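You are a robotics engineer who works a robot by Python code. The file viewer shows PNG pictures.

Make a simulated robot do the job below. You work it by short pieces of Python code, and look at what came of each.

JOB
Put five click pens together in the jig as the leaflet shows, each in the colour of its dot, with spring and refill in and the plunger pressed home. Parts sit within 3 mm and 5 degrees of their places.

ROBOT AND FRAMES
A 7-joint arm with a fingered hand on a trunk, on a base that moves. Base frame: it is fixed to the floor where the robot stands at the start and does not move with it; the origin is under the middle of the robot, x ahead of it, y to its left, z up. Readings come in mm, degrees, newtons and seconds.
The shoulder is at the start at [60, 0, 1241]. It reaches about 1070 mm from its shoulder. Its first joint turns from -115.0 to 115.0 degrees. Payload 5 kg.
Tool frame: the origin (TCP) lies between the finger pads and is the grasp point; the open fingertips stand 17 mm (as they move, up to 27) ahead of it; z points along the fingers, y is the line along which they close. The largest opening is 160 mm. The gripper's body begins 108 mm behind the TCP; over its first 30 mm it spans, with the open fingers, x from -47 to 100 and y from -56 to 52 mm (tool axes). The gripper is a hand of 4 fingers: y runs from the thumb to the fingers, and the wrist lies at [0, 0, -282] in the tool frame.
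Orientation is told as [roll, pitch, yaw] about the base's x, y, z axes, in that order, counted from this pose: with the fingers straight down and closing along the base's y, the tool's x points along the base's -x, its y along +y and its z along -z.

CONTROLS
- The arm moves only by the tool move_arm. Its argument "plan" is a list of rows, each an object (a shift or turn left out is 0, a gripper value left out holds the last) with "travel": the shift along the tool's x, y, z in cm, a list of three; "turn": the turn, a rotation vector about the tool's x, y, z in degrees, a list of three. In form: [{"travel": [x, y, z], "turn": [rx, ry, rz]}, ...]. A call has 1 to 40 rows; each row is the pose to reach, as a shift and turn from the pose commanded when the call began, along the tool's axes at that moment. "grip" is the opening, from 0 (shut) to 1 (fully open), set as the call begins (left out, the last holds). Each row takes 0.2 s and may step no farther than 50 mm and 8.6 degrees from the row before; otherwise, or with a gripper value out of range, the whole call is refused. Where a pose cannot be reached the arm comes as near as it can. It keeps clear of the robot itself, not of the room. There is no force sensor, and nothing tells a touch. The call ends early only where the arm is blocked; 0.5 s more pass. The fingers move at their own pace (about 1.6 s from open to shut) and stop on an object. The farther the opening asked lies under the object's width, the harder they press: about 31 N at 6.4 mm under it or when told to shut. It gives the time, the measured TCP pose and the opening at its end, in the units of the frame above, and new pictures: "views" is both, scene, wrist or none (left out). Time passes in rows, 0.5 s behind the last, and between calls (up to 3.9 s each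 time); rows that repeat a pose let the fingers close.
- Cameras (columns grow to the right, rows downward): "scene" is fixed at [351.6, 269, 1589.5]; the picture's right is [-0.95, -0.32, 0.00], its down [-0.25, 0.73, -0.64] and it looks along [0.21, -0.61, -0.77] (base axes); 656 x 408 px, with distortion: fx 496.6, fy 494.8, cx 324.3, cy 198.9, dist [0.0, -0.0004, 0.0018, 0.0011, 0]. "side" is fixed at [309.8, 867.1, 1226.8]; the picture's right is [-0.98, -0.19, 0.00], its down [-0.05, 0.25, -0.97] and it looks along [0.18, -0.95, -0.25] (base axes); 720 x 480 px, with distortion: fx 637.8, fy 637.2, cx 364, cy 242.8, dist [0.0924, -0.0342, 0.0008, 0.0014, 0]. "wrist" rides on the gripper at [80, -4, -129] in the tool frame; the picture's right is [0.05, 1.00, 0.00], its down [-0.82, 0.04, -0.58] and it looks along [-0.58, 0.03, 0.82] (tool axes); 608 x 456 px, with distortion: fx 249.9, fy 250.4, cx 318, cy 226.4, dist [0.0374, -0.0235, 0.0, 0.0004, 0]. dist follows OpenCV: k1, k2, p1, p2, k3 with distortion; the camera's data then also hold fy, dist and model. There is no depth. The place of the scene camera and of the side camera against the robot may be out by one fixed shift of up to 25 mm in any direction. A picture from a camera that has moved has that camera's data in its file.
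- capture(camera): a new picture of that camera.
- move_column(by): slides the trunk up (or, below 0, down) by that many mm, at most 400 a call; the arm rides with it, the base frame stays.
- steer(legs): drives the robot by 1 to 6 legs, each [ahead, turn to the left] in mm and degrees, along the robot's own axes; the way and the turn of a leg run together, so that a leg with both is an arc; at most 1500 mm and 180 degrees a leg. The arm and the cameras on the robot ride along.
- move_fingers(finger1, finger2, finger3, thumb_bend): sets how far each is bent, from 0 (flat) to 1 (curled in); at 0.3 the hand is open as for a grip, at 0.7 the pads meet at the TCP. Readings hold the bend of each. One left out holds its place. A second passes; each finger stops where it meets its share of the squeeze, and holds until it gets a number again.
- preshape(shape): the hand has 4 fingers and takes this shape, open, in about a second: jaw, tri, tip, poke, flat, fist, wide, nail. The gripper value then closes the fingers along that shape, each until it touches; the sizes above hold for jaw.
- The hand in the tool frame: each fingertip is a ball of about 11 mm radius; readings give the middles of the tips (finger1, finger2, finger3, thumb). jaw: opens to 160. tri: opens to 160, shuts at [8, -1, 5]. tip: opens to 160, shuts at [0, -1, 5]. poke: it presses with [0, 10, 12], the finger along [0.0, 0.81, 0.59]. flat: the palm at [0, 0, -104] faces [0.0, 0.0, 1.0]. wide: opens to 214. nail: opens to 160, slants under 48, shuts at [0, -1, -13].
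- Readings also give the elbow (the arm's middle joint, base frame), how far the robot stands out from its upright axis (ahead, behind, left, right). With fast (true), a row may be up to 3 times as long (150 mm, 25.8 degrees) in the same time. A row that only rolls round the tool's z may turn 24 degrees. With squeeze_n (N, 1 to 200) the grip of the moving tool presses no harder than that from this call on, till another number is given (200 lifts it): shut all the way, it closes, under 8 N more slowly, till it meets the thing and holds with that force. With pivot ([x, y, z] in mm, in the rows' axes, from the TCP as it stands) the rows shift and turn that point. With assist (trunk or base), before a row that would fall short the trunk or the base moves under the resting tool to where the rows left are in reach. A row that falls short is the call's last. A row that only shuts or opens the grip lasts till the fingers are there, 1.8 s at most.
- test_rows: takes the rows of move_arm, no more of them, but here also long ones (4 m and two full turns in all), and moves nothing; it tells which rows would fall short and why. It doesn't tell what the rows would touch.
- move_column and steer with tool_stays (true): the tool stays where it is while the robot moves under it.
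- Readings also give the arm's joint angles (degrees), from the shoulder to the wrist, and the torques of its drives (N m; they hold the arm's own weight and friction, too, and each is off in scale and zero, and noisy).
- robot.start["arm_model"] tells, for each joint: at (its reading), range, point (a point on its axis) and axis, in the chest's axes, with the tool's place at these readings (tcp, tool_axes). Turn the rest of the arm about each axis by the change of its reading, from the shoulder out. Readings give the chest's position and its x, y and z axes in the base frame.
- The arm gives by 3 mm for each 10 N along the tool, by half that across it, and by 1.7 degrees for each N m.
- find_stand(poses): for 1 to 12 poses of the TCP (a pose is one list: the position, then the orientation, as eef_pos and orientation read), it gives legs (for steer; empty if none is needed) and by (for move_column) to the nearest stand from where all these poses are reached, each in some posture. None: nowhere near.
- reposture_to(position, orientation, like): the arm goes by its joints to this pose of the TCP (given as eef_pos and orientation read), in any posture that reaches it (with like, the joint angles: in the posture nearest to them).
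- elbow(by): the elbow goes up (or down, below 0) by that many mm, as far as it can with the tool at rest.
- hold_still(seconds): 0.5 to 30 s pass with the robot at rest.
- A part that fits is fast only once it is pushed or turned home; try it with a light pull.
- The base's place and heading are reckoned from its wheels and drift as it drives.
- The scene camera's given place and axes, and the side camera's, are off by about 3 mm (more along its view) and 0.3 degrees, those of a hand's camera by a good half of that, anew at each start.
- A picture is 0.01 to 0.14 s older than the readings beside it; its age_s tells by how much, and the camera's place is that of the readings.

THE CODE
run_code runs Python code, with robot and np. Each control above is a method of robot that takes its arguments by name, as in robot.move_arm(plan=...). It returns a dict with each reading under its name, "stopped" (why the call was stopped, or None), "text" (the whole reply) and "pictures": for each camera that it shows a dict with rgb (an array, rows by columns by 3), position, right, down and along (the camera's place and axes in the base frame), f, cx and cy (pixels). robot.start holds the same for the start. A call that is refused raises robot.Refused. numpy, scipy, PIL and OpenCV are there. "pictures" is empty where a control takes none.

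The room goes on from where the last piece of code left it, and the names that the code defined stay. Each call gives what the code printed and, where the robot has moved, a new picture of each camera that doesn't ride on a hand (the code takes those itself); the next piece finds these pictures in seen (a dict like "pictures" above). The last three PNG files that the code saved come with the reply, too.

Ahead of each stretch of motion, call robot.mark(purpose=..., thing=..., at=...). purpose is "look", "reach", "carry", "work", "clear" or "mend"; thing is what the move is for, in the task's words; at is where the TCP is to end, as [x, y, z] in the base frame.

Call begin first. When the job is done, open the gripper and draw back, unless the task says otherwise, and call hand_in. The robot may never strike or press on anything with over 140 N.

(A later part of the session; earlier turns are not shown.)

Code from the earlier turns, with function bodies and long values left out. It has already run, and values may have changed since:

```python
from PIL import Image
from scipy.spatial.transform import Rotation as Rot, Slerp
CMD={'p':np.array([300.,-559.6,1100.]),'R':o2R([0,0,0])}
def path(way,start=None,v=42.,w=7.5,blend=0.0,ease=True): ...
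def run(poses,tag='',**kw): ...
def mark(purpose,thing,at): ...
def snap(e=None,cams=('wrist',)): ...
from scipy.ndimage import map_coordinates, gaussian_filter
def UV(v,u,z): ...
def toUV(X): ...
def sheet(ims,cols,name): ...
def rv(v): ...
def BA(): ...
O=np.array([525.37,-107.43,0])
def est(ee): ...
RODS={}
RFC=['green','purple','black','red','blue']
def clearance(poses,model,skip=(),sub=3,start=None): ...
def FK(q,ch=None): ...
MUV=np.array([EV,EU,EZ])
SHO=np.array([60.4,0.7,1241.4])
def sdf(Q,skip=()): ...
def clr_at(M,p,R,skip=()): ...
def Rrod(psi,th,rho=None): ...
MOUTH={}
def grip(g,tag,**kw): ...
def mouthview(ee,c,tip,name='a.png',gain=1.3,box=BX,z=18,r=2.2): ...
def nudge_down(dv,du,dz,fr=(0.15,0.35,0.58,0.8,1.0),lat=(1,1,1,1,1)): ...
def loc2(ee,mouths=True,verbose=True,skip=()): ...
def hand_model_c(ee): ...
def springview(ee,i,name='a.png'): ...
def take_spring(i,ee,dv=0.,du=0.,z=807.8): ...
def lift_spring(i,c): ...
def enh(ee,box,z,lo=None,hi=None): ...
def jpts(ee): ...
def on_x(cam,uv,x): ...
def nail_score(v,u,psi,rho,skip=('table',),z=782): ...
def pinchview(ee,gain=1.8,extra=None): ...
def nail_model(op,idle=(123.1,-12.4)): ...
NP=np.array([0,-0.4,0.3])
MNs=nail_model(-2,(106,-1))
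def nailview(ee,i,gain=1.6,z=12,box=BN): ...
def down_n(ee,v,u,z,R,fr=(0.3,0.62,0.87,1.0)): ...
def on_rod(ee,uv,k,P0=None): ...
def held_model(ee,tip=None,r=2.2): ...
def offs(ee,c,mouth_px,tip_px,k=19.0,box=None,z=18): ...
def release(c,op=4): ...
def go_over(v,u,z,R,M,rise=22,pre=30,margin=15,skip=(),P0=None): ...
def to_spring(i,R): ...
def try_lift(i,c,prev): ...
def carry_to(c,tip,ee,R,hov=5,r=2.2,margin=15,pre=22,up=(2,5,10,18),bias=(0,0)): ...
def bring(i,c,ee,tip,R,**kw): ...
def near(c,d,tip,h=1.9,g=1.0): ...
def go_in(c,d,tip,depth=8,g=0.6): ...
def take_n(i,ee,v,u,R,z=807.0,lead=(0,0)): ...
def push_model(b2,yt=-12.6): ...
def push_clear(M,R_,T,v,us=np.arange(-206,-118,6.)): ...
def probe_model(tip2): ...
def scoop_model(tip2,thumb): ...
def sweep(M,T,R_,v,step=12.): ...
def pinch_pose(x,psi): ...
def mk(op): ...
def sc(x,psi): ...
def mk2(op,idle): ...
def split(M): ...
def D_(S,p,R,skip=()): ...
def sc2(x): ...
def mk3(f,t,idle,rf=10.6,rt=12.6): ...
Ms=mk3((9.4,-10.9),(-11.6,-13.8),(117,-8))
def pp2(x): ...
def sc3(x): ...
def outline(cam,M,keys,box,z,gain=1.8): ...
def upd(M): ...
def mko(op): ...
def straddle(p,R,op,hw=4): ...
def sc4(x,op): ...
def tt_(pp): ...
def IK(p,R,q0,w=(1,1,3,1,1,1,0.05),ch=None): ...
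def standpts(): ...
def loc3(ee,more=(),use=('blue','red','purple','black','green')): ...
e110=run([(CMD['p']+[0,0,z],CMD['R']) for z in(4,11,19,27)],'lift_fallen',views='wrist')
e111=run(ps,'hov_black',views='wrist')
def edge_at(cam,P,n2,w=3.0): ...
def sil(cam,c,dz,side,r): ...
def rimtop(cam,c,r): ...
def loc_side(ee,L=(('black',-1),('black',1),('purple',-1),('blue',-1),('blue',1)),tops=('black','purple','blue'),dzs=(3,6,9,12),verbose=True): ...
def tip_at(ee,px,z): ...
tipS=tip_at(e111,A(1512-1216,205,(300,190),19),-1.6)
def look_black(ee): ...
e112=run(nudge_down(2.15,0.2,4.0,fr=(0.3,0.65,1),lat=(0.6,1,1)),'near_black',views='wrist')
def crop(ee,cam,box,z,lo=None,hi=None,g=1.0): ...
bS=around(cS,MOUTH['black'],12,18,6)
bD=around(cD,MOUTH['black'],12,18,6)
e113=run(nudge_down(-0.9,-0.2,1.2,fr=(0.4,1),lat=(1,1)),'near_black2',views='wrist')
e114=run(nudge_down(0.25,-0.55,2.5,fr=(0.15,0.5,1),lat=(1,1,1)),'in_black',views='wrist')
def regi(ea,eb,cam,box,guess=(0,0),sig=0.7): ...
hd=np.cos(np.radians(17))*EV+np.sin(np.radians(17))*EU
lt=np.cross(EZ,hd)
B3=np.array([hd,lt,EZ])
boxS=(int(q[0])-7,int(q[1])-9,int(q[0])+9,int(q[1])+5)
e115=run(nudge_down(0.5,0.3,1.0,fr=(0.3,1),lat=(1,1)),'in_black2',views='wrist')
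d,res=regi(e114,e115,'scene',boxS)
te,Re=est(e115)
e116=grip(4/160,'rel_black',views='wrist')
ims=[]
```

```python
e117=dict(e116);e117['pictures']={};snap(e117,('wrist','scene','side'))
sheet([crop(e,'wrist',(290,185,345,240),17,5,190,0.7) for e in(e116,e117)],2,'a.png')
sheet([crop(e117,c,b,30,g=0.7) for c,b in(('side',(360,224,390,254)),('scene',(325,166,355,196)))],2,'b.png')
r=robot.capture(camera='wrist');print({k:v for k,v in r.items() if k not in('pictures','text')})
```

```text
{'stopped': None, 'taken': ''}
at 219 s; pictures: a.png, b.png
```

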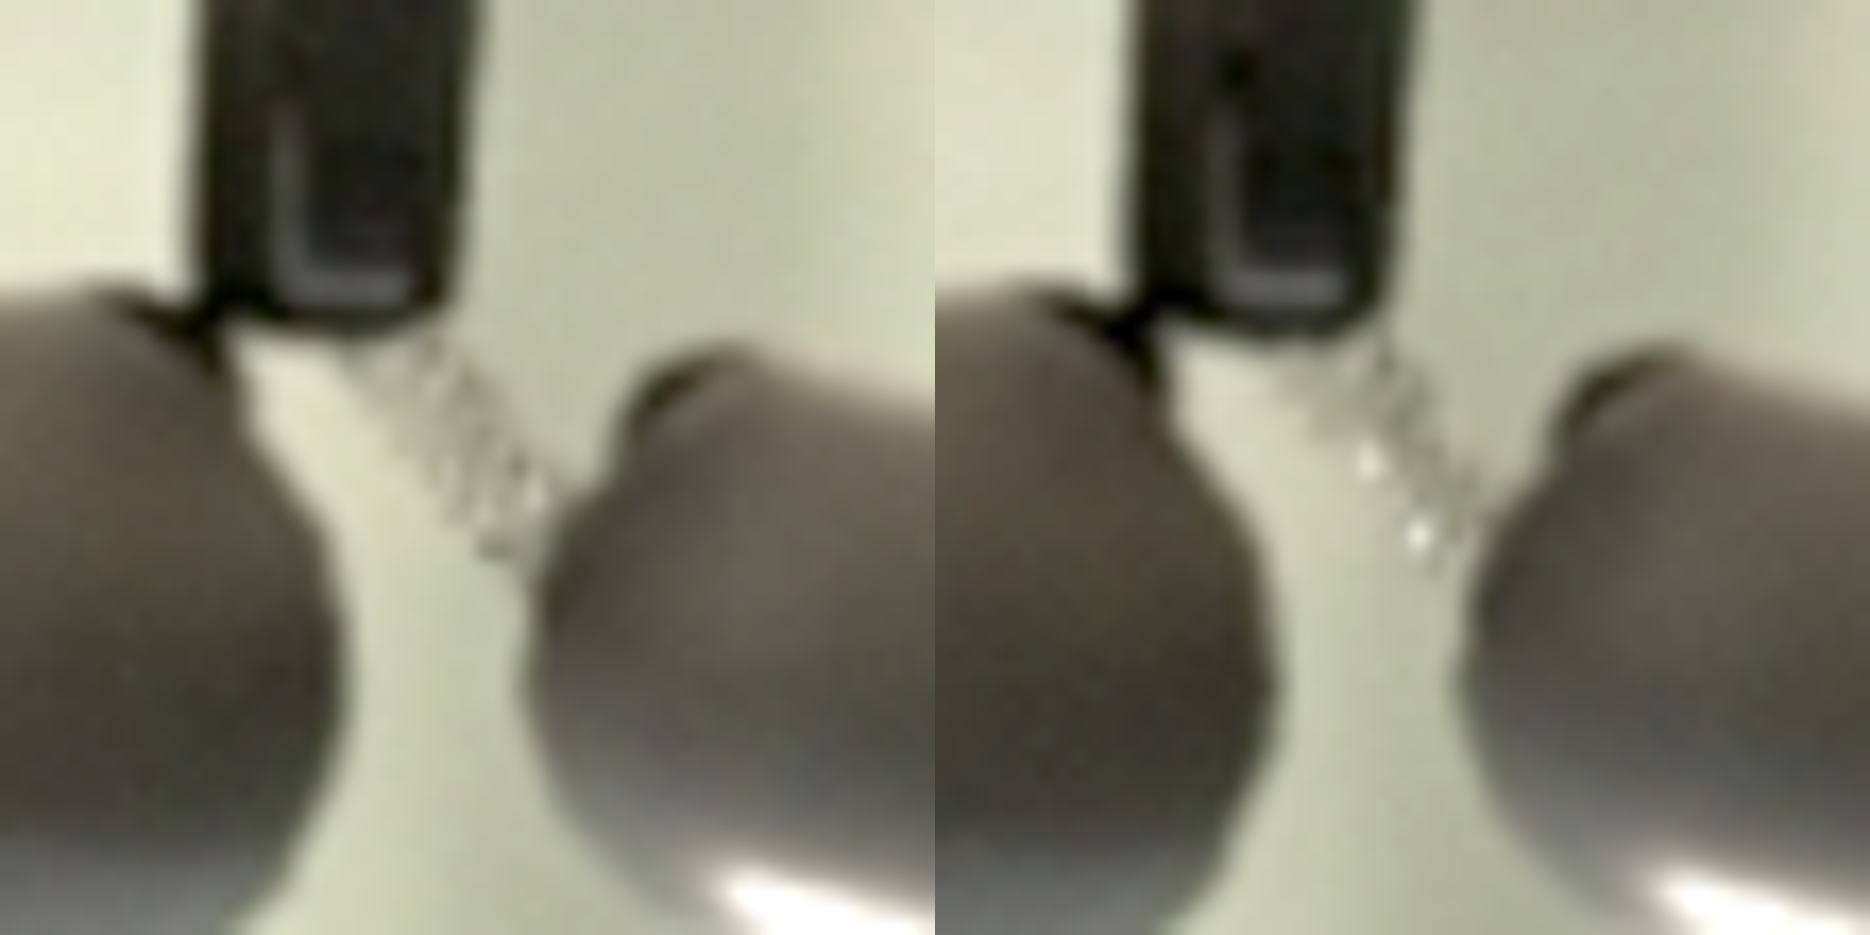

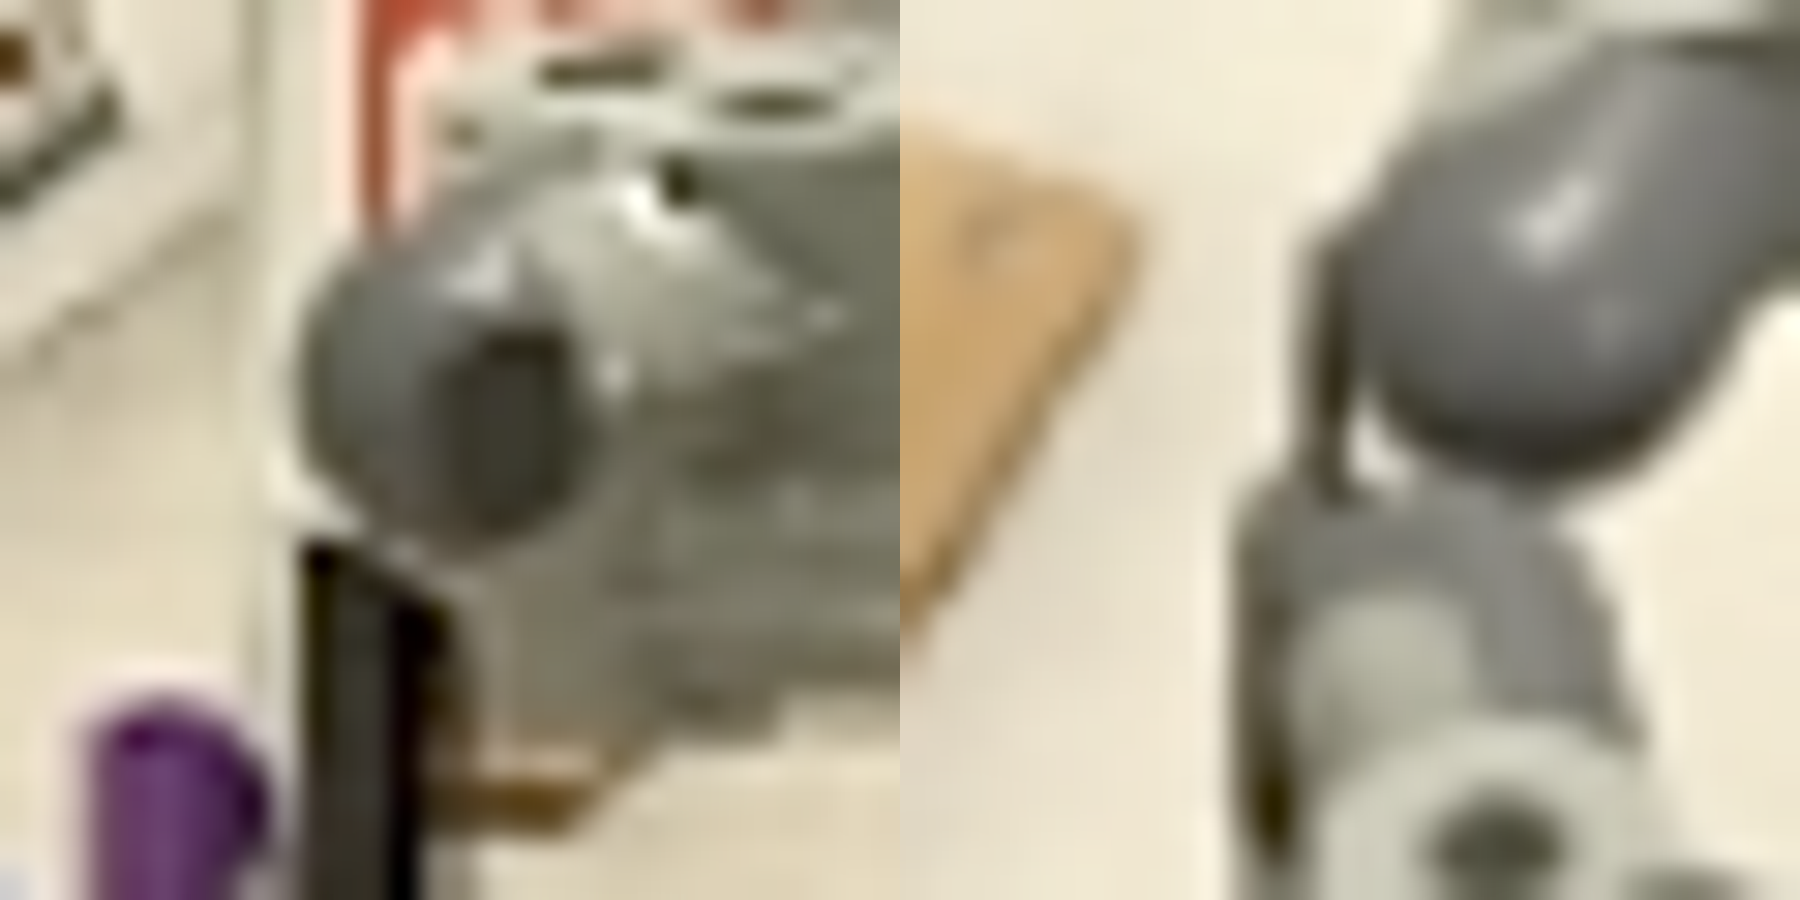

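```python
p0=CMD['p'].copy();mark('mend','spring (black pen)',p0-7.5*lt)
e118=run([(p0-lt*s,CMD['R']) for s in(1.5,3.5,5.7,7.5)],'tip_in',views='wrist');snap(e118,('scene','side'))
sheet([crop(e,'wrist',(280,175,345,240),14,5,190,0.7) for e in(e117,e118)],2,'a.png')
sheet([Image.fromarray(np.clip(e['pictures']['wrist']['rgb'][0:260,240:400]*1.3,0,255).astype(np.uint8)).resize((640,1040),Image.LANCZOS) for e in(e117,e118)],2,'b.png')
```

```text
t 220.6 pos [509.9, -295.4, 935.1] ori [4.0, -84.3, 7.3] w 5.2 stop None | cmd [ 511.6 -296.4  934.9] dR 0.42
   tips [[30.2, 125.0, -14.9], [-0.4, 13.5, -11.8], [-30.1, 124.4, -14.6], [-0.4, -14.5, -13.5]] bend [0.02, 0.73, 0.01, 0.86] q [97.7, 75.7, 32.6, 116.4, -79.1, -60.7, -78.6]
at 221 s; pictures: scene, side, a.png, b.png
```

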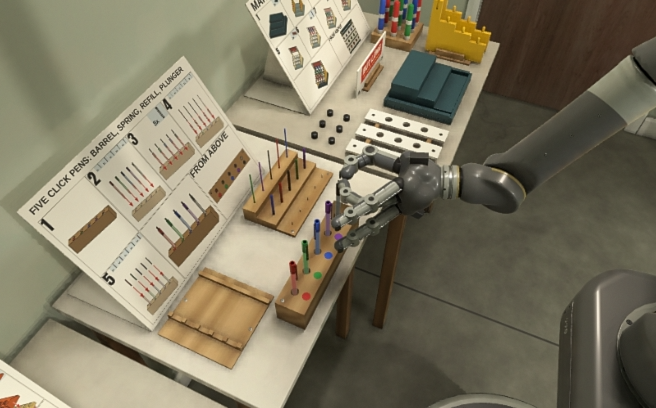

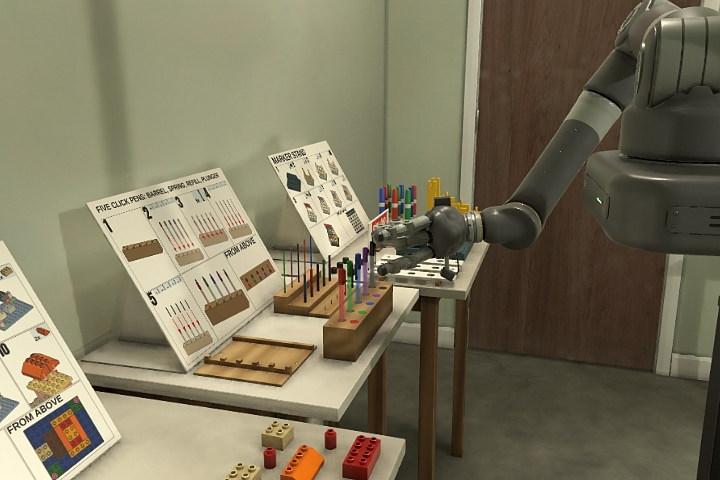

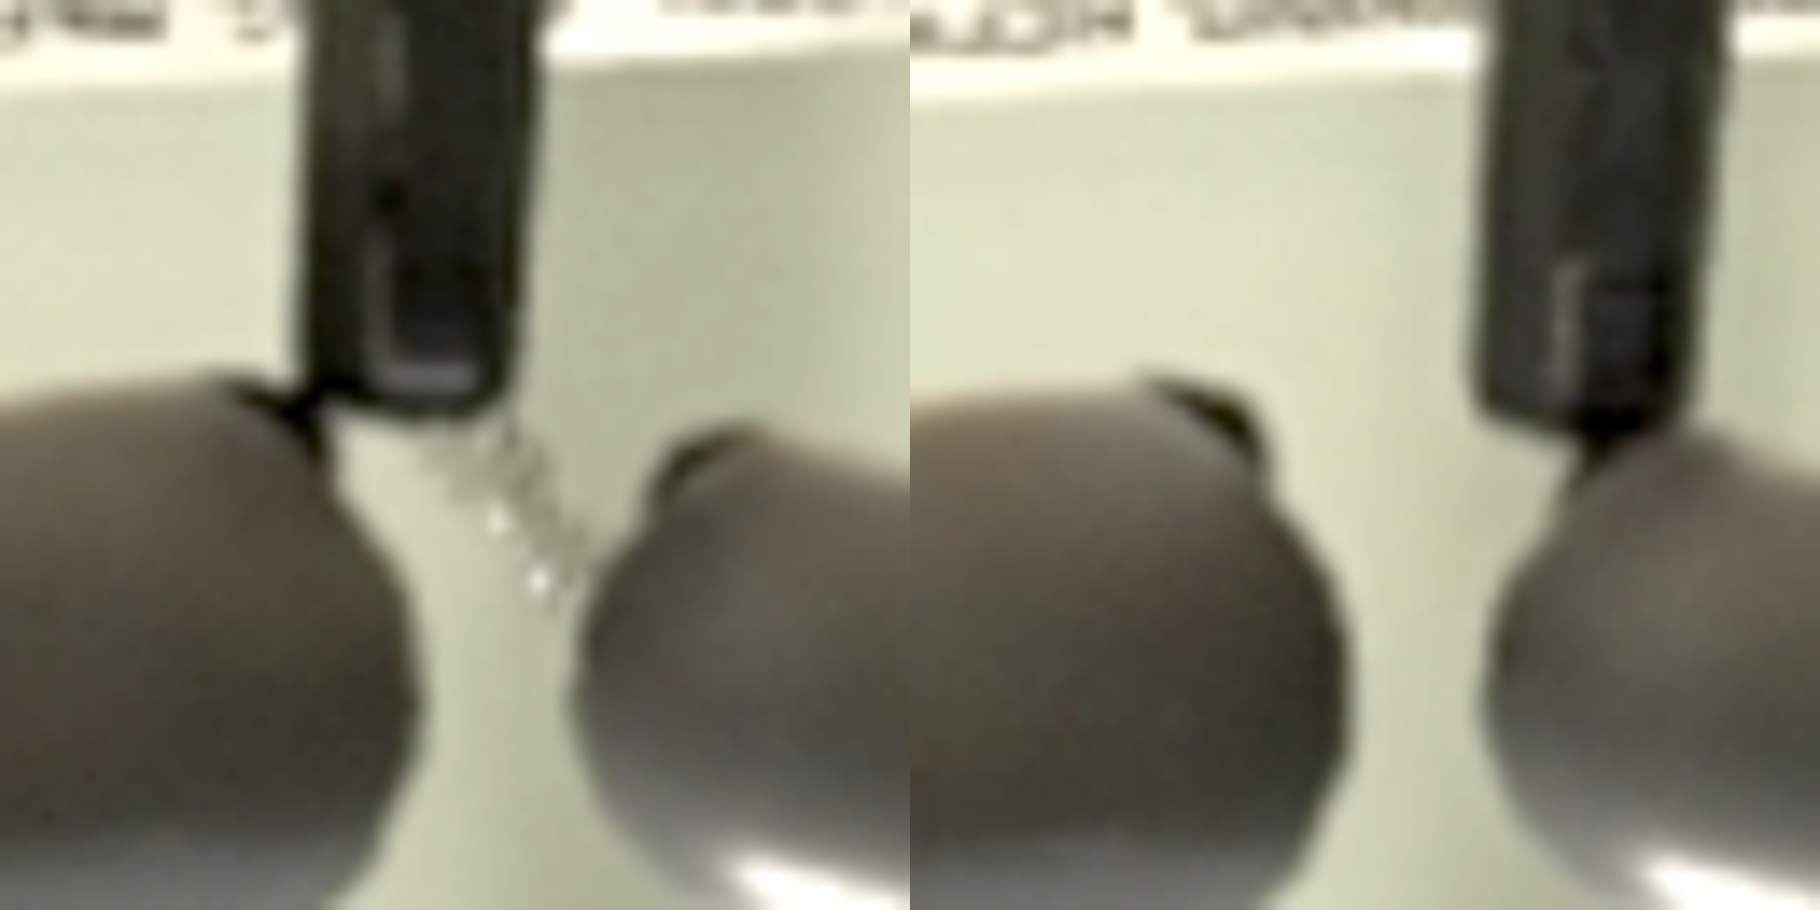

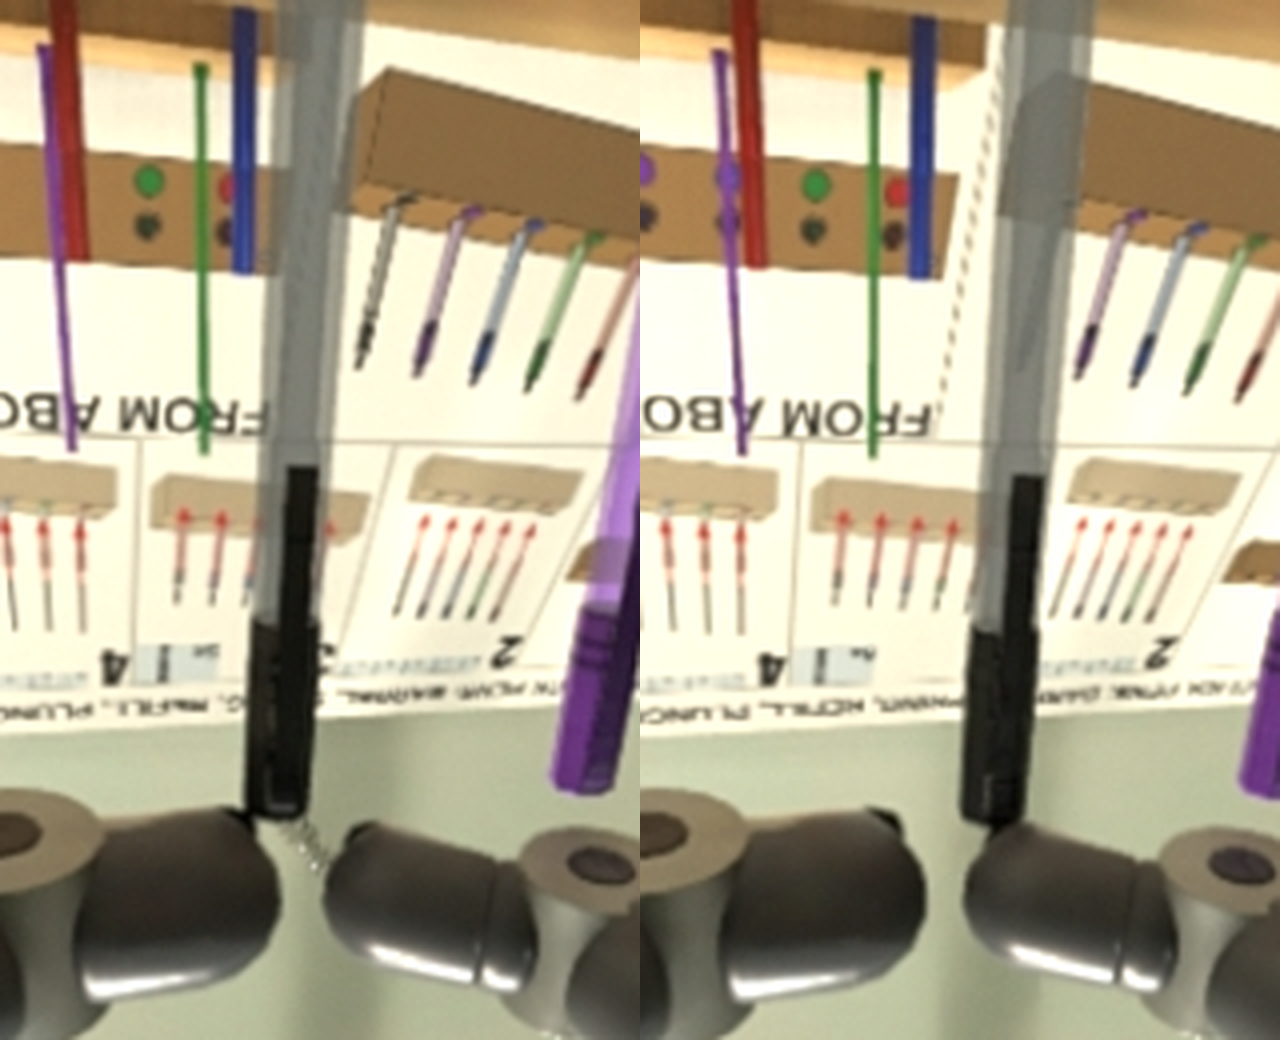

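```python
sheet([crop(e,c,b,22,g=0.8) for e in(e117,e118) for c,b in(('side',(355,220,391,256)),('scene',(320,162,356,198)))],2,'b.png')
ims=[]
for cam in('scene','side'):
    a=gaussian_filter(e117['pictures'][cam]['rgb'].astype(float),(0.6,0.6,0));b=gaussian_filter(e118['pictures'][cam]['rgb'].astype(float),(0.6,0.6,0));b*=np.median(a/np.maximum(b,1));bx=(200,110,500,408) if cam=='scene' else (230,180,530,480)
    ims.append(Image.fromarray(np.clip(np.abs(a-b)*9,0,255).astype(np.uint8)).crop(bx).resize((900,900),Image.NEAREST))
sheet(ims,2,'c.png')
```

```text
at 221 s; pictures: b.png, c.png
```

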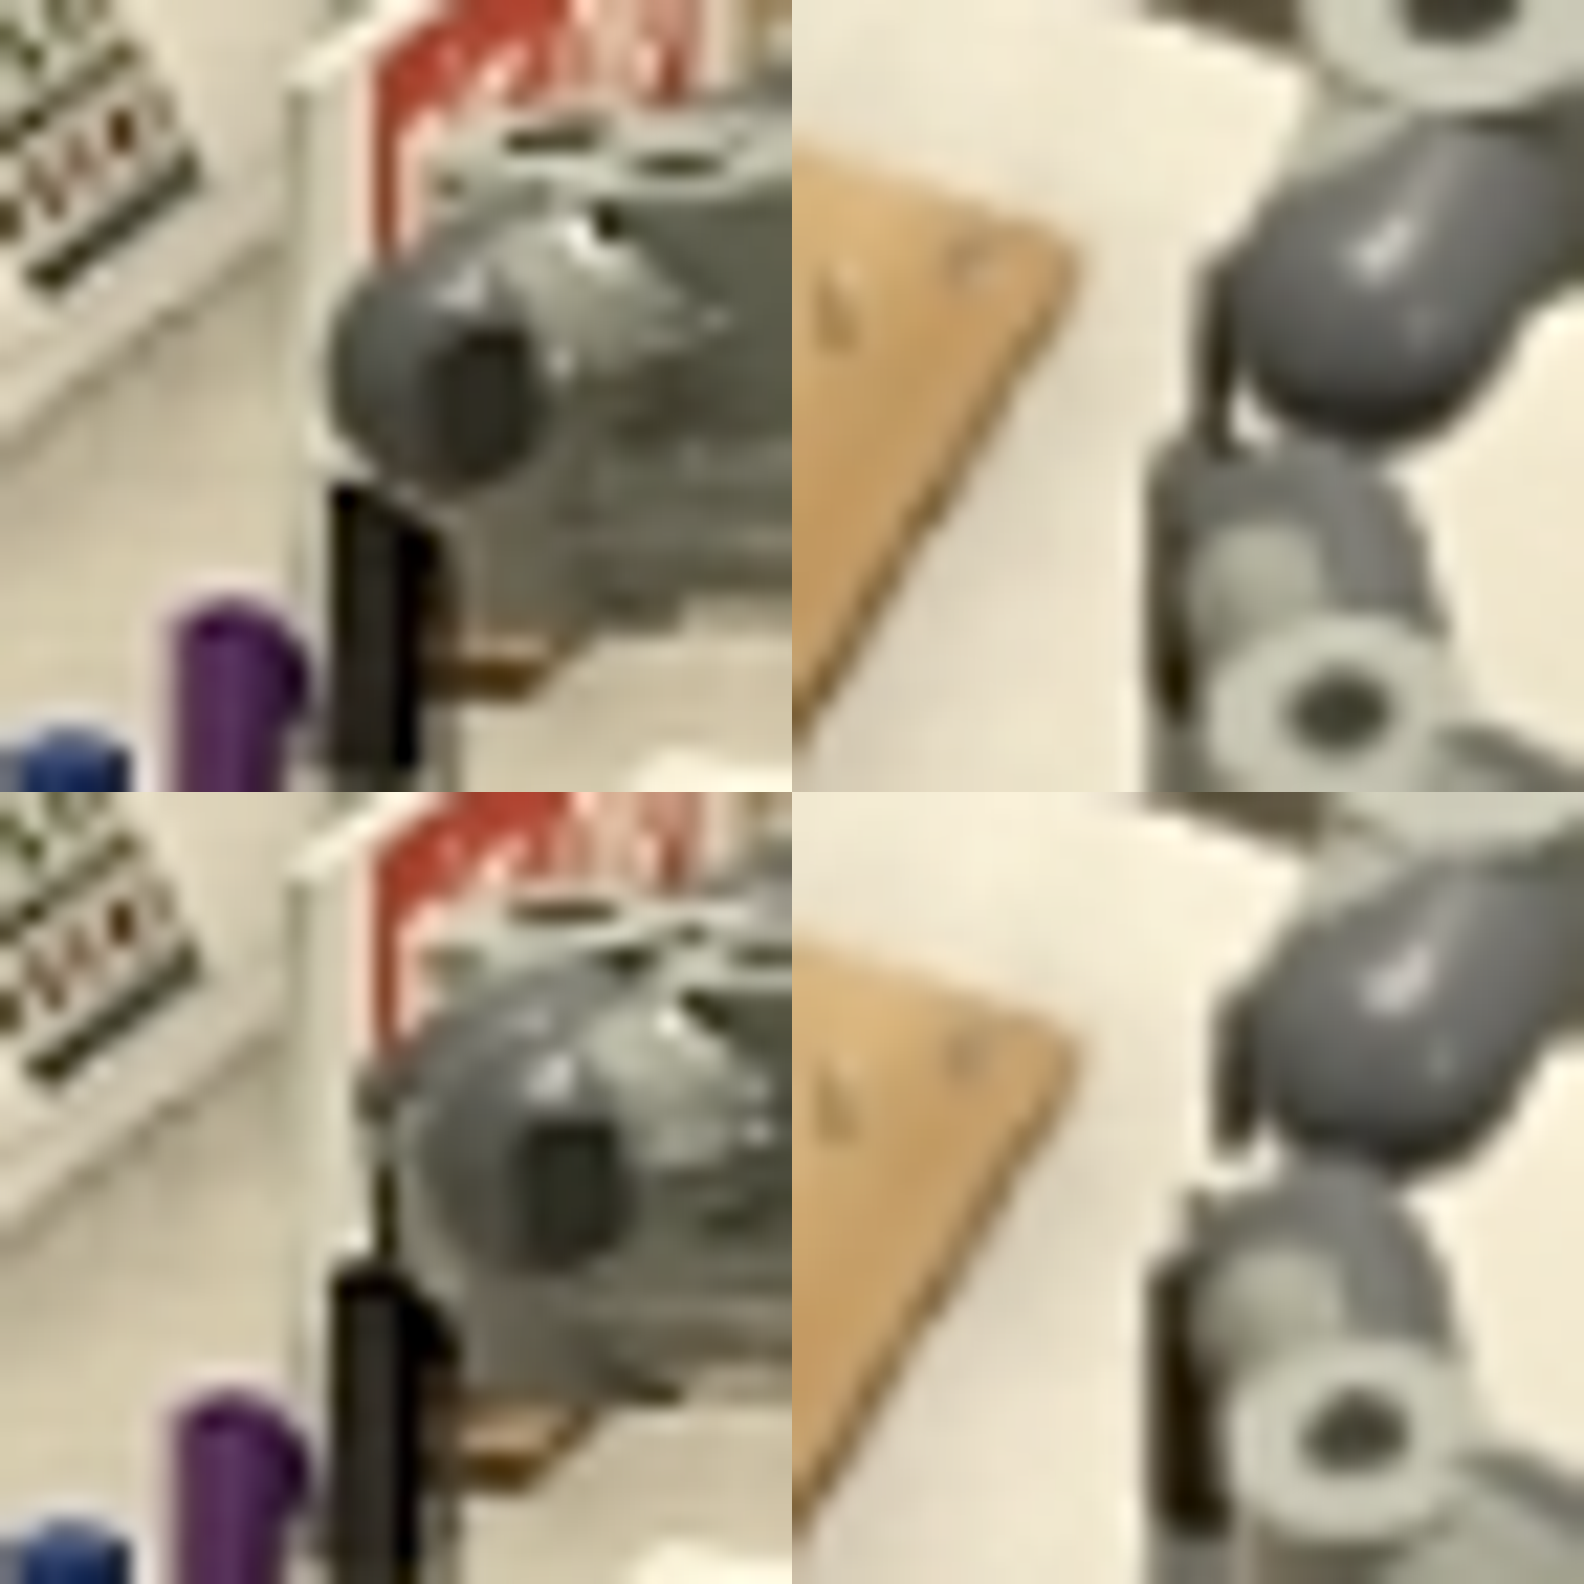

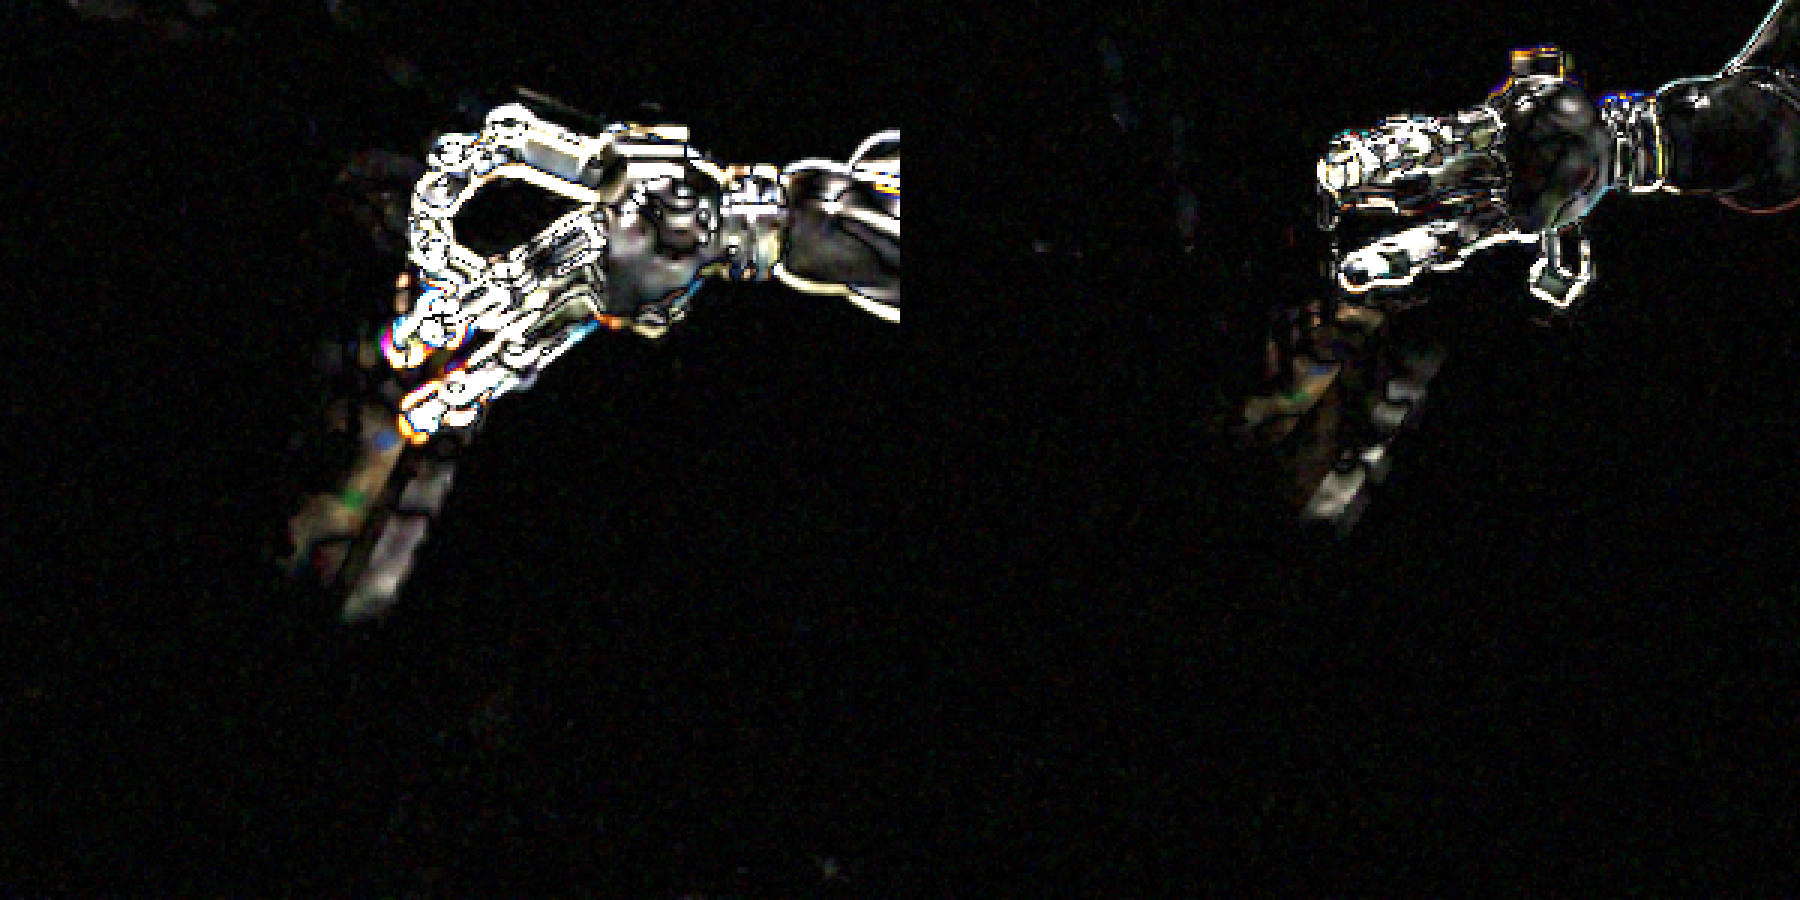

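```python
MO4=mko(4);q0=np.array(e118['joint angles']);ch=np.array(e118['chest position']);p0=CMD['p'].copy();Rc_=CMD['R']
RF={c:UV(174.1,-159.8-36*i,900.5) for i,c in enumerate(RFC)}
for c in RF:RODS['r_'+c]=(174.1,toUV(RF[c])[1],816,901,1.6)
for psi in(-20,-30,-40):
    R_=Rrod(psi,0,0)
    for c in('green','black','blue'):
        p=RF[c]-[0,0,3]-R_@NP;print(psi,c,end='');clearance([(p,R_)],Ms|{'f1':MNs['f1'],'f3':MNs['f3']},start=(p,R_),sub=1,skip=('r_'+c,))
Rr_=Rrod(-32,0,0)
for back,up in((0,25),(15,25),(0,45)):
  pa=p0+[0,0,up]-hd*back;qa=IK(pa,Rc_,q0,w=(1,1,1,1,1,1,1),ch=ch)
  for c,dz in(('green',50),('green',80),('blue',60)):
    pb=RF[c]+[0,0,dz];qb=IK(pb,Rr_,[18,55,-12,75,0,55,70],ch=ch);pp=[FK(qa+(qb-qa)*s,ch)[:2] for s in np.linspace(0,1,40)]
    print(back,up,c,dz,np.round(qb),'len',round(sum(np.linalg.norm(a[0]-b[0]) for a,b in zip(pp,pp[1:]))),'zmin',round(min(p[0][2] for p in pp)),end='');clearance(pp,MO4,start=pp[0],sub=1)
print([tuple(int(x) for x in toUV(p[0])) for p in pp[::4]])
```

```text
-20 green  clear: [('f1-r_red', -4.8, 0), ('f2-r_purple', 7.1, 0), ('f1-r_black', 19.2, 0), ('f1-r_blue', 22.0, 0), ('f2-r_black', 29.6, 0), ('th-r_purple', 33.7, 0)]
-20 black  clear: [('th-r_purple', 5.2, 0), ('f2-r_red', 7.1, 0), ('f1-r_blue', 19.2, 0), ('th-r_green', 27.5, 0), ('f2-r_blue', 29.6, 0), ('th-r_red', 33.7, 0)]
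-20 blue  clear: [('th-r_red', 5.2, 0), ('th-r_black', 27.5, 0), ('f2-r_red', 33.8, 0), ('f2-p_purple', 50.7, 0), ('th-p_purple', 55.6, 0), ('th-r_purple', 57.2, 0)]
-30 green  clear: [('f2-r_purple', 10.5, 0), ('f1-r_red', 13.4, 0), ('f1-r_black', 23.3, 0), ('f1-p_green', 30.4, 0), ('th-r_purple', 33.1, 0), ('f1-r_blue', 33.4, 0)]
-30 black  clear: [('th-r_purple', 9.0, 0), ('f2-r_red', 10.5, 0), ('f1-r_blue', 23.3, 0), ('th-r_green', 32.1, 0), ('th-r_red', 33.1, 0), ('f2-r_purple', 33.2, 0)]
-30 blue  clear: [('th-r_red', 9.0, 0), ('th-r_black', 32.1, 0), ('f2-r_red', 33.2, 0), ('f2-p_purple', 49.7, 0), ('th-p_purple', 56.7, 0), ('th-p_green', 60.5, 0)]
-40 green  clear: [('f2-r_purple', 14.2, 0), ('f1-p_green', 28.8, 0), ('f1-r_red', 31.1, 0), ('f1-r_black', 31.9, 0), ('th-r_purple', 32.2, 0), ('f1-p_black', 35.9, 0)]
-40 black  clear: [('th-r_purple', 12.8, 0), ('f2-r_red', 14.2, 0), ('f1-r_blue', 31.9, 0), ('th-r_red', 32.2, 0), ('f2-r_purple', 32.5, 0), ('f1-p_purple', 35.9, 0)]
-40 blue  clear: [('th-r_red', 12.8, 0), ('f2-r_red', 32.5, 0), ('th-r_black', 37.3, 0), ('f2-p_purple', 48.8, 0), ('th-p_purple', 57.6, 0), ('f2-p_green', 61.8, 0)]
0 25 green 50 [ 17.  56. -12.  70.  -5.  65.  78.] len 619 zmin 758  clear: [('th-table', -29.3, 14), ('f2-table', -18.9, 17), ('f3-clip_black', -13.2, 6), ('f2-clip_black', -12.8, 3), ('f1-b_purple', -12.5, 6), ('f1-b_black', -10.6, 8)]
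0 25 green 80 [ 17.  53. -13.  70.  -7.  68.  78.] len 639 zmin 766  clear: [('th-table', -27.3, 13), ('f1-b_purple', -13.8, 6), ('f1-b_black', -12.6, 8), ('f3-clip_black', -12.3, 6), ('f2-clip_black', -12.1, 3), ('f2-table', -10.9, 16)]
0 25 blue 60 [ 30.  66. -13.  48.  -9.  79.  65.] len 743 zmin 742  clear: [('th-nb', -39.7, 16), ('f2-nb', -36.3, 18), ('f1-nb2', -15.0, 17), ('th-table', -14.5, 9), ('f2-table', -13.9, 11), ('f1-nb', -13.1, 17)]
15 25 green 50 [ 17.  56. -12.  70.  -5.  65.  78.] len 630 zmin 760  clear: [('th-table', -28.5, 13), ('f2-table', -17.1, 16), ('f3-clip_black', -13.9, 6), ('f3-b_black', -13.6, 6), ('f1-clip_purple', -9.8, 6), ('f1-b_black', -9.3, 8)]
15 25 green 80 [ 17.  53. -13.  70.  -7.  68.  78.] len 650 zmin 768  clear: [('th-table', -23.4, 13), ('f3-clip_black', -13.8, 6), ('f3-b_black', -13.2, 6), ('f1-b_black', -11.0, 8), ('f1-clip_purple', -9.2, 6), ('f2-table', -9.2, 16)]
15 25 blue 60 [ 30.  66. -13.  48.  -9.  79.  65.] len 754 zmin 744  clear: [('th-nb', -39.7, 11), ('f2-nb', -36.7, 16), ('f3-clip_black', -18.0, 5), ('f3-b_black', -15.2, 5), ('f1-nb', -14.8, 17), ('f1-nb2', -12.6, 18)]
0 45 green 50 [ 17.  56. -12.  70.  -5.  65.  78.] len 611 zmin 771  clear: [('th-table', -24.3, 16), ('f1-clip_purple', -17.7, 6), ('f1-clip_black', -15.9, 8), ('f1-b_purple', -14.9, 6), ('f1-b_black', -13.1, 8), ('f2-clip_black', -10.3, 3)]
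0 45 green 80 [ 17.  53. -13.  70.  -7.  68.  78.] len 629 zmin 780  clear: [('f1-clip_black', -17.5, 8), ('th-table', -16.0, 15), ('f1-clip_purple', -15.8, 6), ('f1-b_black', -15.2, 8), ('f1-b_purple', -13.0, 6), ('f2-clip_black', -9.8, 3)]
0 45 blue 60 [ 30.  66. -13.  48.  -9.  79.  65.] len 733 zmin 756  clear: [('th-nb', -38.4, 15), ('f2-nb', -35.8, 19), ('f1-clip_black', -10.7, 6), ('f1-b_black', -8.4, 6), ('f1-clip_purple', -4.1, 4), ('th-table', -2.1, 10)]
[(5, -189, 979), (16, -257, 885), (8, -326, 813), (-6, -389, 770), (-19, -440, 756), (-21, -474, 764), (-7, -485, 789), (23, -472, 826), (70, -434, 869), (128, -369, 918)]
at 221 s; pictures: none, as the robot has not moved
```

```python
def twist_path(pa,Ra,pb,Rb_,phi,x,n=40):
    t=np.linspace(0,1,n)[:,None];p1=pa+(pb-pa)/3+x[0:3];p2=pa+2*(pb-pa)/3+x[3:6]
    Pp=(1-t)**3*pa+3*(1-t)**2*t*p1+3*(1-t)*t*t*p2+t**3*pb;t=t[:,0]
    bz=lambda a,b:3*(1-t)**2*t*np.clip(1/3+a/200,0,1)+3*(1-t)*t*t*np.clip(2/3+b/200,0,1)+t**3
    rv_=Rot.from_matrix(Ra.T@Rb_@rv([0,0,-phi])).as_rotvec()
    return Pp,Ra@Rot.from_rotvec(bz(x[6],x[7])[:,None]*rv_).as_matrix()@Rot.from_rotvec(np.outer(bz(x[8],x[9])*np.radians(phi),[0,0,1])).as_matrix()
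def plan_twist(pa,Ra,pb,Rb_,phi,M,margin=22,iters=900,seed=0):
    S=np.concatenate([v[::2] if len(v)>12 else v for v in M.values()]+[v[-1:] for v in M.values()]);t=np.linspace(0,1,40)
    def clr(Pp,RR):
        Q=(np.einsum('nij,mj->nmi',RR,S[:,:3])+Pp[:,None]-O)@MUV.T;return (sdf(Q.reshape(-1,3)).reshape(len(Pp),-1)-S[:,3]).min(1)
    c0=clr(np.array([pa,pb]),np.array([Ra,Rb_]));need=np.minimum(margin,np.minimum(c0[0]+t*90,c0[1]+(1-t)*90))
    def cost(x):
        Pp,RR=twist_path(pa,Ra,pb,Rb_,phi,x);Wd=np.linalg.norm(Pp-282*RR[:,:,2]-SHO,axis=1)
        return np.linalg.norm(np.diff(Pp,axis=0),axis=1).sum()+6*np.maximum(need-clr(Pp,RR),0).sum()+2*np.maximum(390-Wd,0).sum()+0.2*np.abs(x[6:]).sum()
    r_=np.random.default_rng(seed);x=np.array([0,0,60,0,0,60,0,0,0,0.]);c=cost(x);sg=30.
    for k in range(iters):
        y=x+r_.normal(size=10)*sg*(r_.random(10)<0.5);cy=cost(y)
        if cy<c:x,c=y,cy;sg*=1.25
        else:sg=max(sg*0.97,2)
    Pp,RR=twist_path(pa,Ra,pb,Rb_,phi,x,60);print('len %.0f clr %.1f'%(np.linalg.norm(np.diff(Pp,axis=0),axis=1).sum(),clr(Pp,RR).min()));return list(zip(Pp[1:],RR[1:]))
pa=p0+[0,0,18]-hd*4;pb=RF['green']+[0,0,8]-Rr_@NP
way=plan_twist(pa,Rc_,pb+[0,0,22],Rr_,229,MO4)
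ps=path([(p0+[0,0,5],Rc_,8),(pa,Rc_,14)]+way+[(pb+[0,0,8],Rr_,16),(pb,Rr_,8)],v=36,w=12);print(len(ps));clearance(ps[1:],MO4,start=ps[0]);print(tt_(ps+[(pb-[0,0,12],Rr_)]))
print([tuple(int(x) for x in np.round(toUV(q[0]))) for q in ps])
```

```text
len 190 clr 15.0
25
  clear: [('f2-clip_black', 4.9, 0), ('f2-b_black', 5.7, 0), ('th-clip_black', 9.9, 0), ('f2-r_green', 11.6, 23), ('th-b_black', 12.0, 0), ('th-r_green', 12.3, 23)]
would fall short: row 18, 19 (row 18: joint 7 at its end (1 is at the shoulder); short by 10.0 mm and 13.0 degrees; another posture of the arm reaches the last pose; with assist the robot looks for a place from which the rows are 
[(5, -189, 939), (2, -190, 951), (12, -192, 958), (22, -193, 963), (32, -193, 967), (42, -193, 970), (50, -193, 972), (59, -192, 973), (67, -191, 973), (75, -190, 973), (82, -188, 972), (89, -187, 970), (97, -185, 968), (104, -183, 966), (111, -181, 963), (118, -178, 960), (126, -176, 956), (134, -173, 952), (142, -170, 948), (150, -168, 943), (159, -165, 939), (168, -162, 934), (174, -160, 925), (174, -160, 913), (174, -160, 909)]
at 222 s; pictures: scene, side
```

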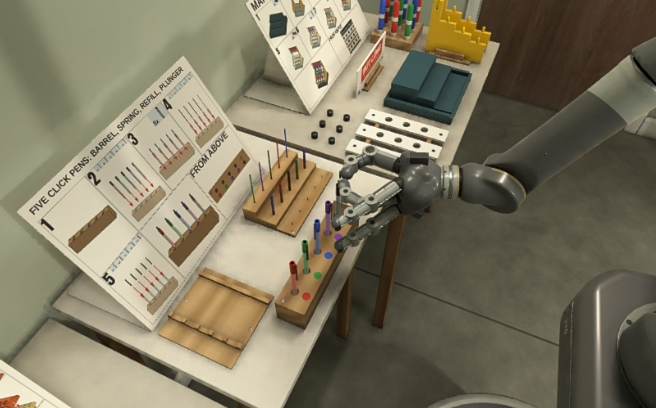

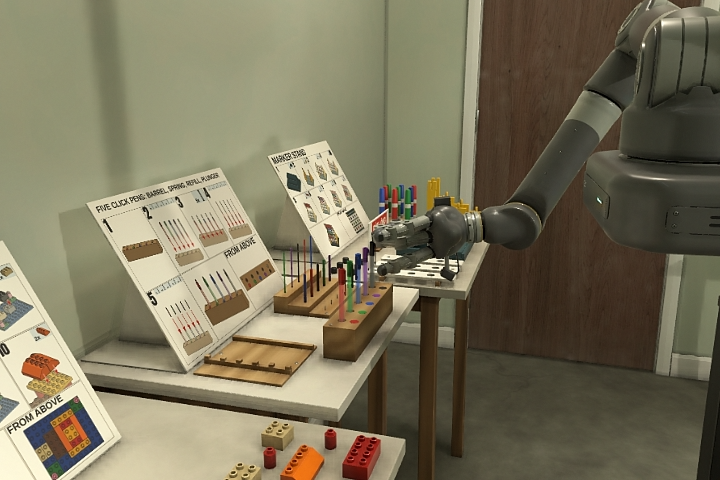

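```python
res={}
for a in(-66,-30,0,40,90):
  for b in(-66,0,60,130):
    x=np.array([0,0,45,0,0,45,a,a,b,b],float);Pp,RR=twist_path(pa,Rc_,pb+[0,0,22],Rr_,229,x,60)
    ps=path([(p0+[0,0,5],Rc_,8),(pa,Rc_,14)]+list(zip(Pp[1:],RR[1:]))+[(pb+[0,0,8],Rr_,16),(pb,Rr_,8)],v=36,w=12)
    s=tt_(ps+[(pb-[0,0,12],Rr_)]);res[a,b]=ps
    cl=min(clr_at(MO4,p,R) for p,R in ps[2:-3]);print(a,b,len(ps),round(cl,1),s[:110])
```

```text
-66 -66 26 22.0 would fall short: row 20 (row 20: the arm would meet the robot's body; short by 0.0 mm and 7.0 degrees; anothe
-66 0 26 -5.3 every row is in reach
-66 60 27 -11.9 every row is in reach
-66 130 28 -14.1 every row is in reach
-30 -66 26 23.8 would fall short: row 20 (row 20: joint 5 at its end (1 is at the shoulder); short by 4.0 mm and 272.0 degrees
-30 0 25 7.0 would fall short: row 19 (row 19: the arm would meet the robot's body; short by 0.0 mm and 5.0 degrees; anothe
-30 60 26 -4.6 every row is in reach
-30 130 27 -9.2 every row is in reach
0 -66 26 25.0 would fall short: row 20 (row 20: joint 5 at its end (1 is at the shoulder); short by 5.0 mm and 269.0 degrees
0 0 25 17.7 would fall short: row 19 (row 19: joint 5 at its end (1 is at the shoulder); short by 9.0 mm and 274.0 degrees
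0 60 26 1.3 every row is in reach
0 130 27 -5.3 every row is in reach
40 -66 27 24.1 would fall short: row 18, 19, 20, 21 (row 18: joint 7 at its end (1 is at the shoulder); short by 6.0 mm and 1
40 0 25 19.9 would fall short: row 19 (row 19: joint 5 at its end (1 is at the shoulder); short by 8.0 mm and 270.0 degrees
40 60 26 7.6 every row is in reach
40 130 26 -1.1 every row is in reach
90 -66 27 22.4 would fall short: row 17, 18, 19, 20, 21 (row 17: joint 7 at its end (1 is at the shoulder); short by 2.0 mm a
90 0 26 20.0 would fall short: row 17, 18, 19, 20, 21, 22, 23, 24, 25, 26, 27 (row 17: joint 7 at its end (1 is at the shou
90 60 26 13.3 would fall short: row 18 (row 18: joint 7 at its end (1 is at the shoulder); short by 5.0 mm and 7.0 degrees; 
90 130 26 4.0 every row is in reach
at 222 s; pictures: scene, side
```

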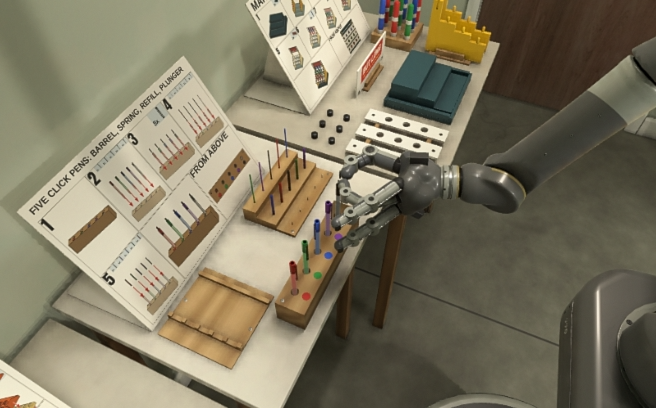

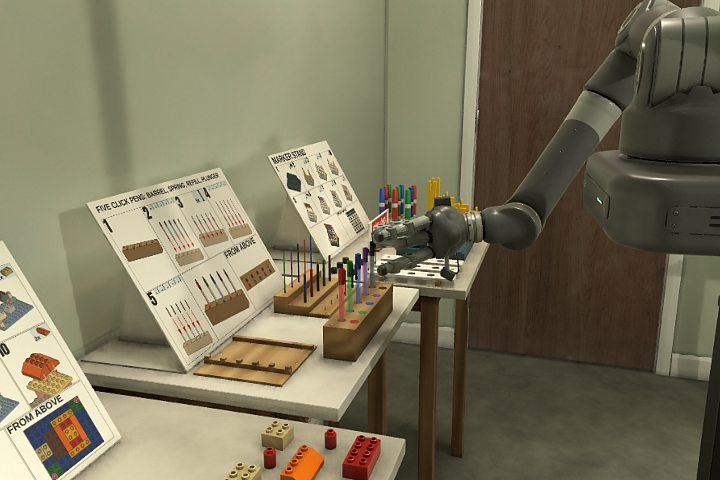

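```python
from scipy.optimize import minimize
S_=np.concatenate([v[::2] if len(v)>12 else v for v in MO4.values()]+[v[-1:] for v in MO4.values()]);t_=np.linspace(0,1,40)
def clrs(Pp,RR):
    Q=(np.einsum('nij,mj->nmi',RR,S_[:,:3])+Pp[:,None]-O)@MUV.T;return (sdf(Q.reshape(-1,3)).reshape(len(Pp),-1)-S_[:,3]).min(1)
pa=p0+[0,0,26]-hd*6;need=np.minimum(28,np.minimum(15+t_*90,22+(1-t_)*90))
def cost(y):
    Pp,RR=twist_path(pa,Rc_,pb+[0,0,22],Rr_,229,np.r_[y,0,0,100,110]);return np.linalg.norm(np.diff(Pp,axis=0),axis=1).sum()+6*np.maximum(need-clrs(Pp,RR),0).sum()
s=minimize(cost,[0,0,100,0,0,80],method='Nelder-Mead',options=dict(maxfev=500,initial_simplex=np.r_[[[0,0,100,0,0,80]],np.array([0,0,100,0,0,80])+30*np.eye(6)]));print(np.round(s.x),s.fun)
Pp,RR=twist_path(pa,Rc_,pb+[0,0,22],Rr_,229,np.r_[s.x,0,0,100,110],60)
ps=path([(p0+[0,0,5],Rc_,8),(pa,Rc_,16)]+list(zip(Pp[1:],RR[1:]))+[(pb+[0,0,8],Rr_,16),(pb,Rr_,8)],v=36,w=12);print(len(ps));clearance(ps[3:-3],MO4,start=ps[2]);print(tt_(ps+[(pb-[0,0,12],Rr_),(pb+[0,0,150],Rr_),(MOUTH['red']+[0,0,115],Rr_),(MOUTH['red']+[0,0,5],Rr_),(RF['blue'],Rr_)]))
print([tuple(int(x) for x in np.round(toUV(q[0]))) for q in ps]);print([tuple(int(x) for x in q[0]-282*q[1][:,2]) for q in ps])
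```

```text
[  6. -68.  97.   5.   3.  -2.] 217.3777607456178
27
  clear: [('th-clip_black', 27.6, 8), ('f2-clip_black', 28.6, 0), ('f2-b_black', 29.0, 0), ('th-b_black', 29.1, 8), ('th-r_green', 36.5, 20), ('f2-r_green', 38.5, 20)]
every row is in reach
[(5, -189, 939), (2, -190, 953), (1, -193, 963), (6, -196, 968), (10, -199, 973), (15, -201, 977), (19, -204, 981), (24, -206, 984), (29, -208, 987), (34, -209, 990), (39, -210, 992), (45, -211, 993), (51, -211, 994), (57, -211, 994), (63, -210, 994), (69, -209, 992), (77, -206, 990), (84, -204, 986), (93, -200, 982), (102, -195, 975), (113, -188, 967), (126, -181, 957), (142, -172, 945), (162, -163, 934), (174, -160, 924), (174, -160, 913), (174, -160, 909)]
[(236, -351, 967), (232, -351, 980), (232, -353, 995), (237, -357, 1008), (243, -360, 1021), (249, -362, 1035), (255, -365, 1048), (262, -367, 1061), (270, -369, 1074), (278, -370, 1086), (287, -371, 1099), (297, -371, 1111), (309, -371, 1124), (321, -370, 1136), (335, -368, 1147), (350, -366, 1159), (367, -362, 1169), (387, -358, 1180), (411, -352, 1190), (438, -344, 1198), (472, -335, 1206), (514, -323, 1212), (569, -308, 1215), (638, -291, 1214), (682, -284, 1205), (682, -284, 1194), (682, -284, 1190)]
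at 222 s; pictures: scene, side
```

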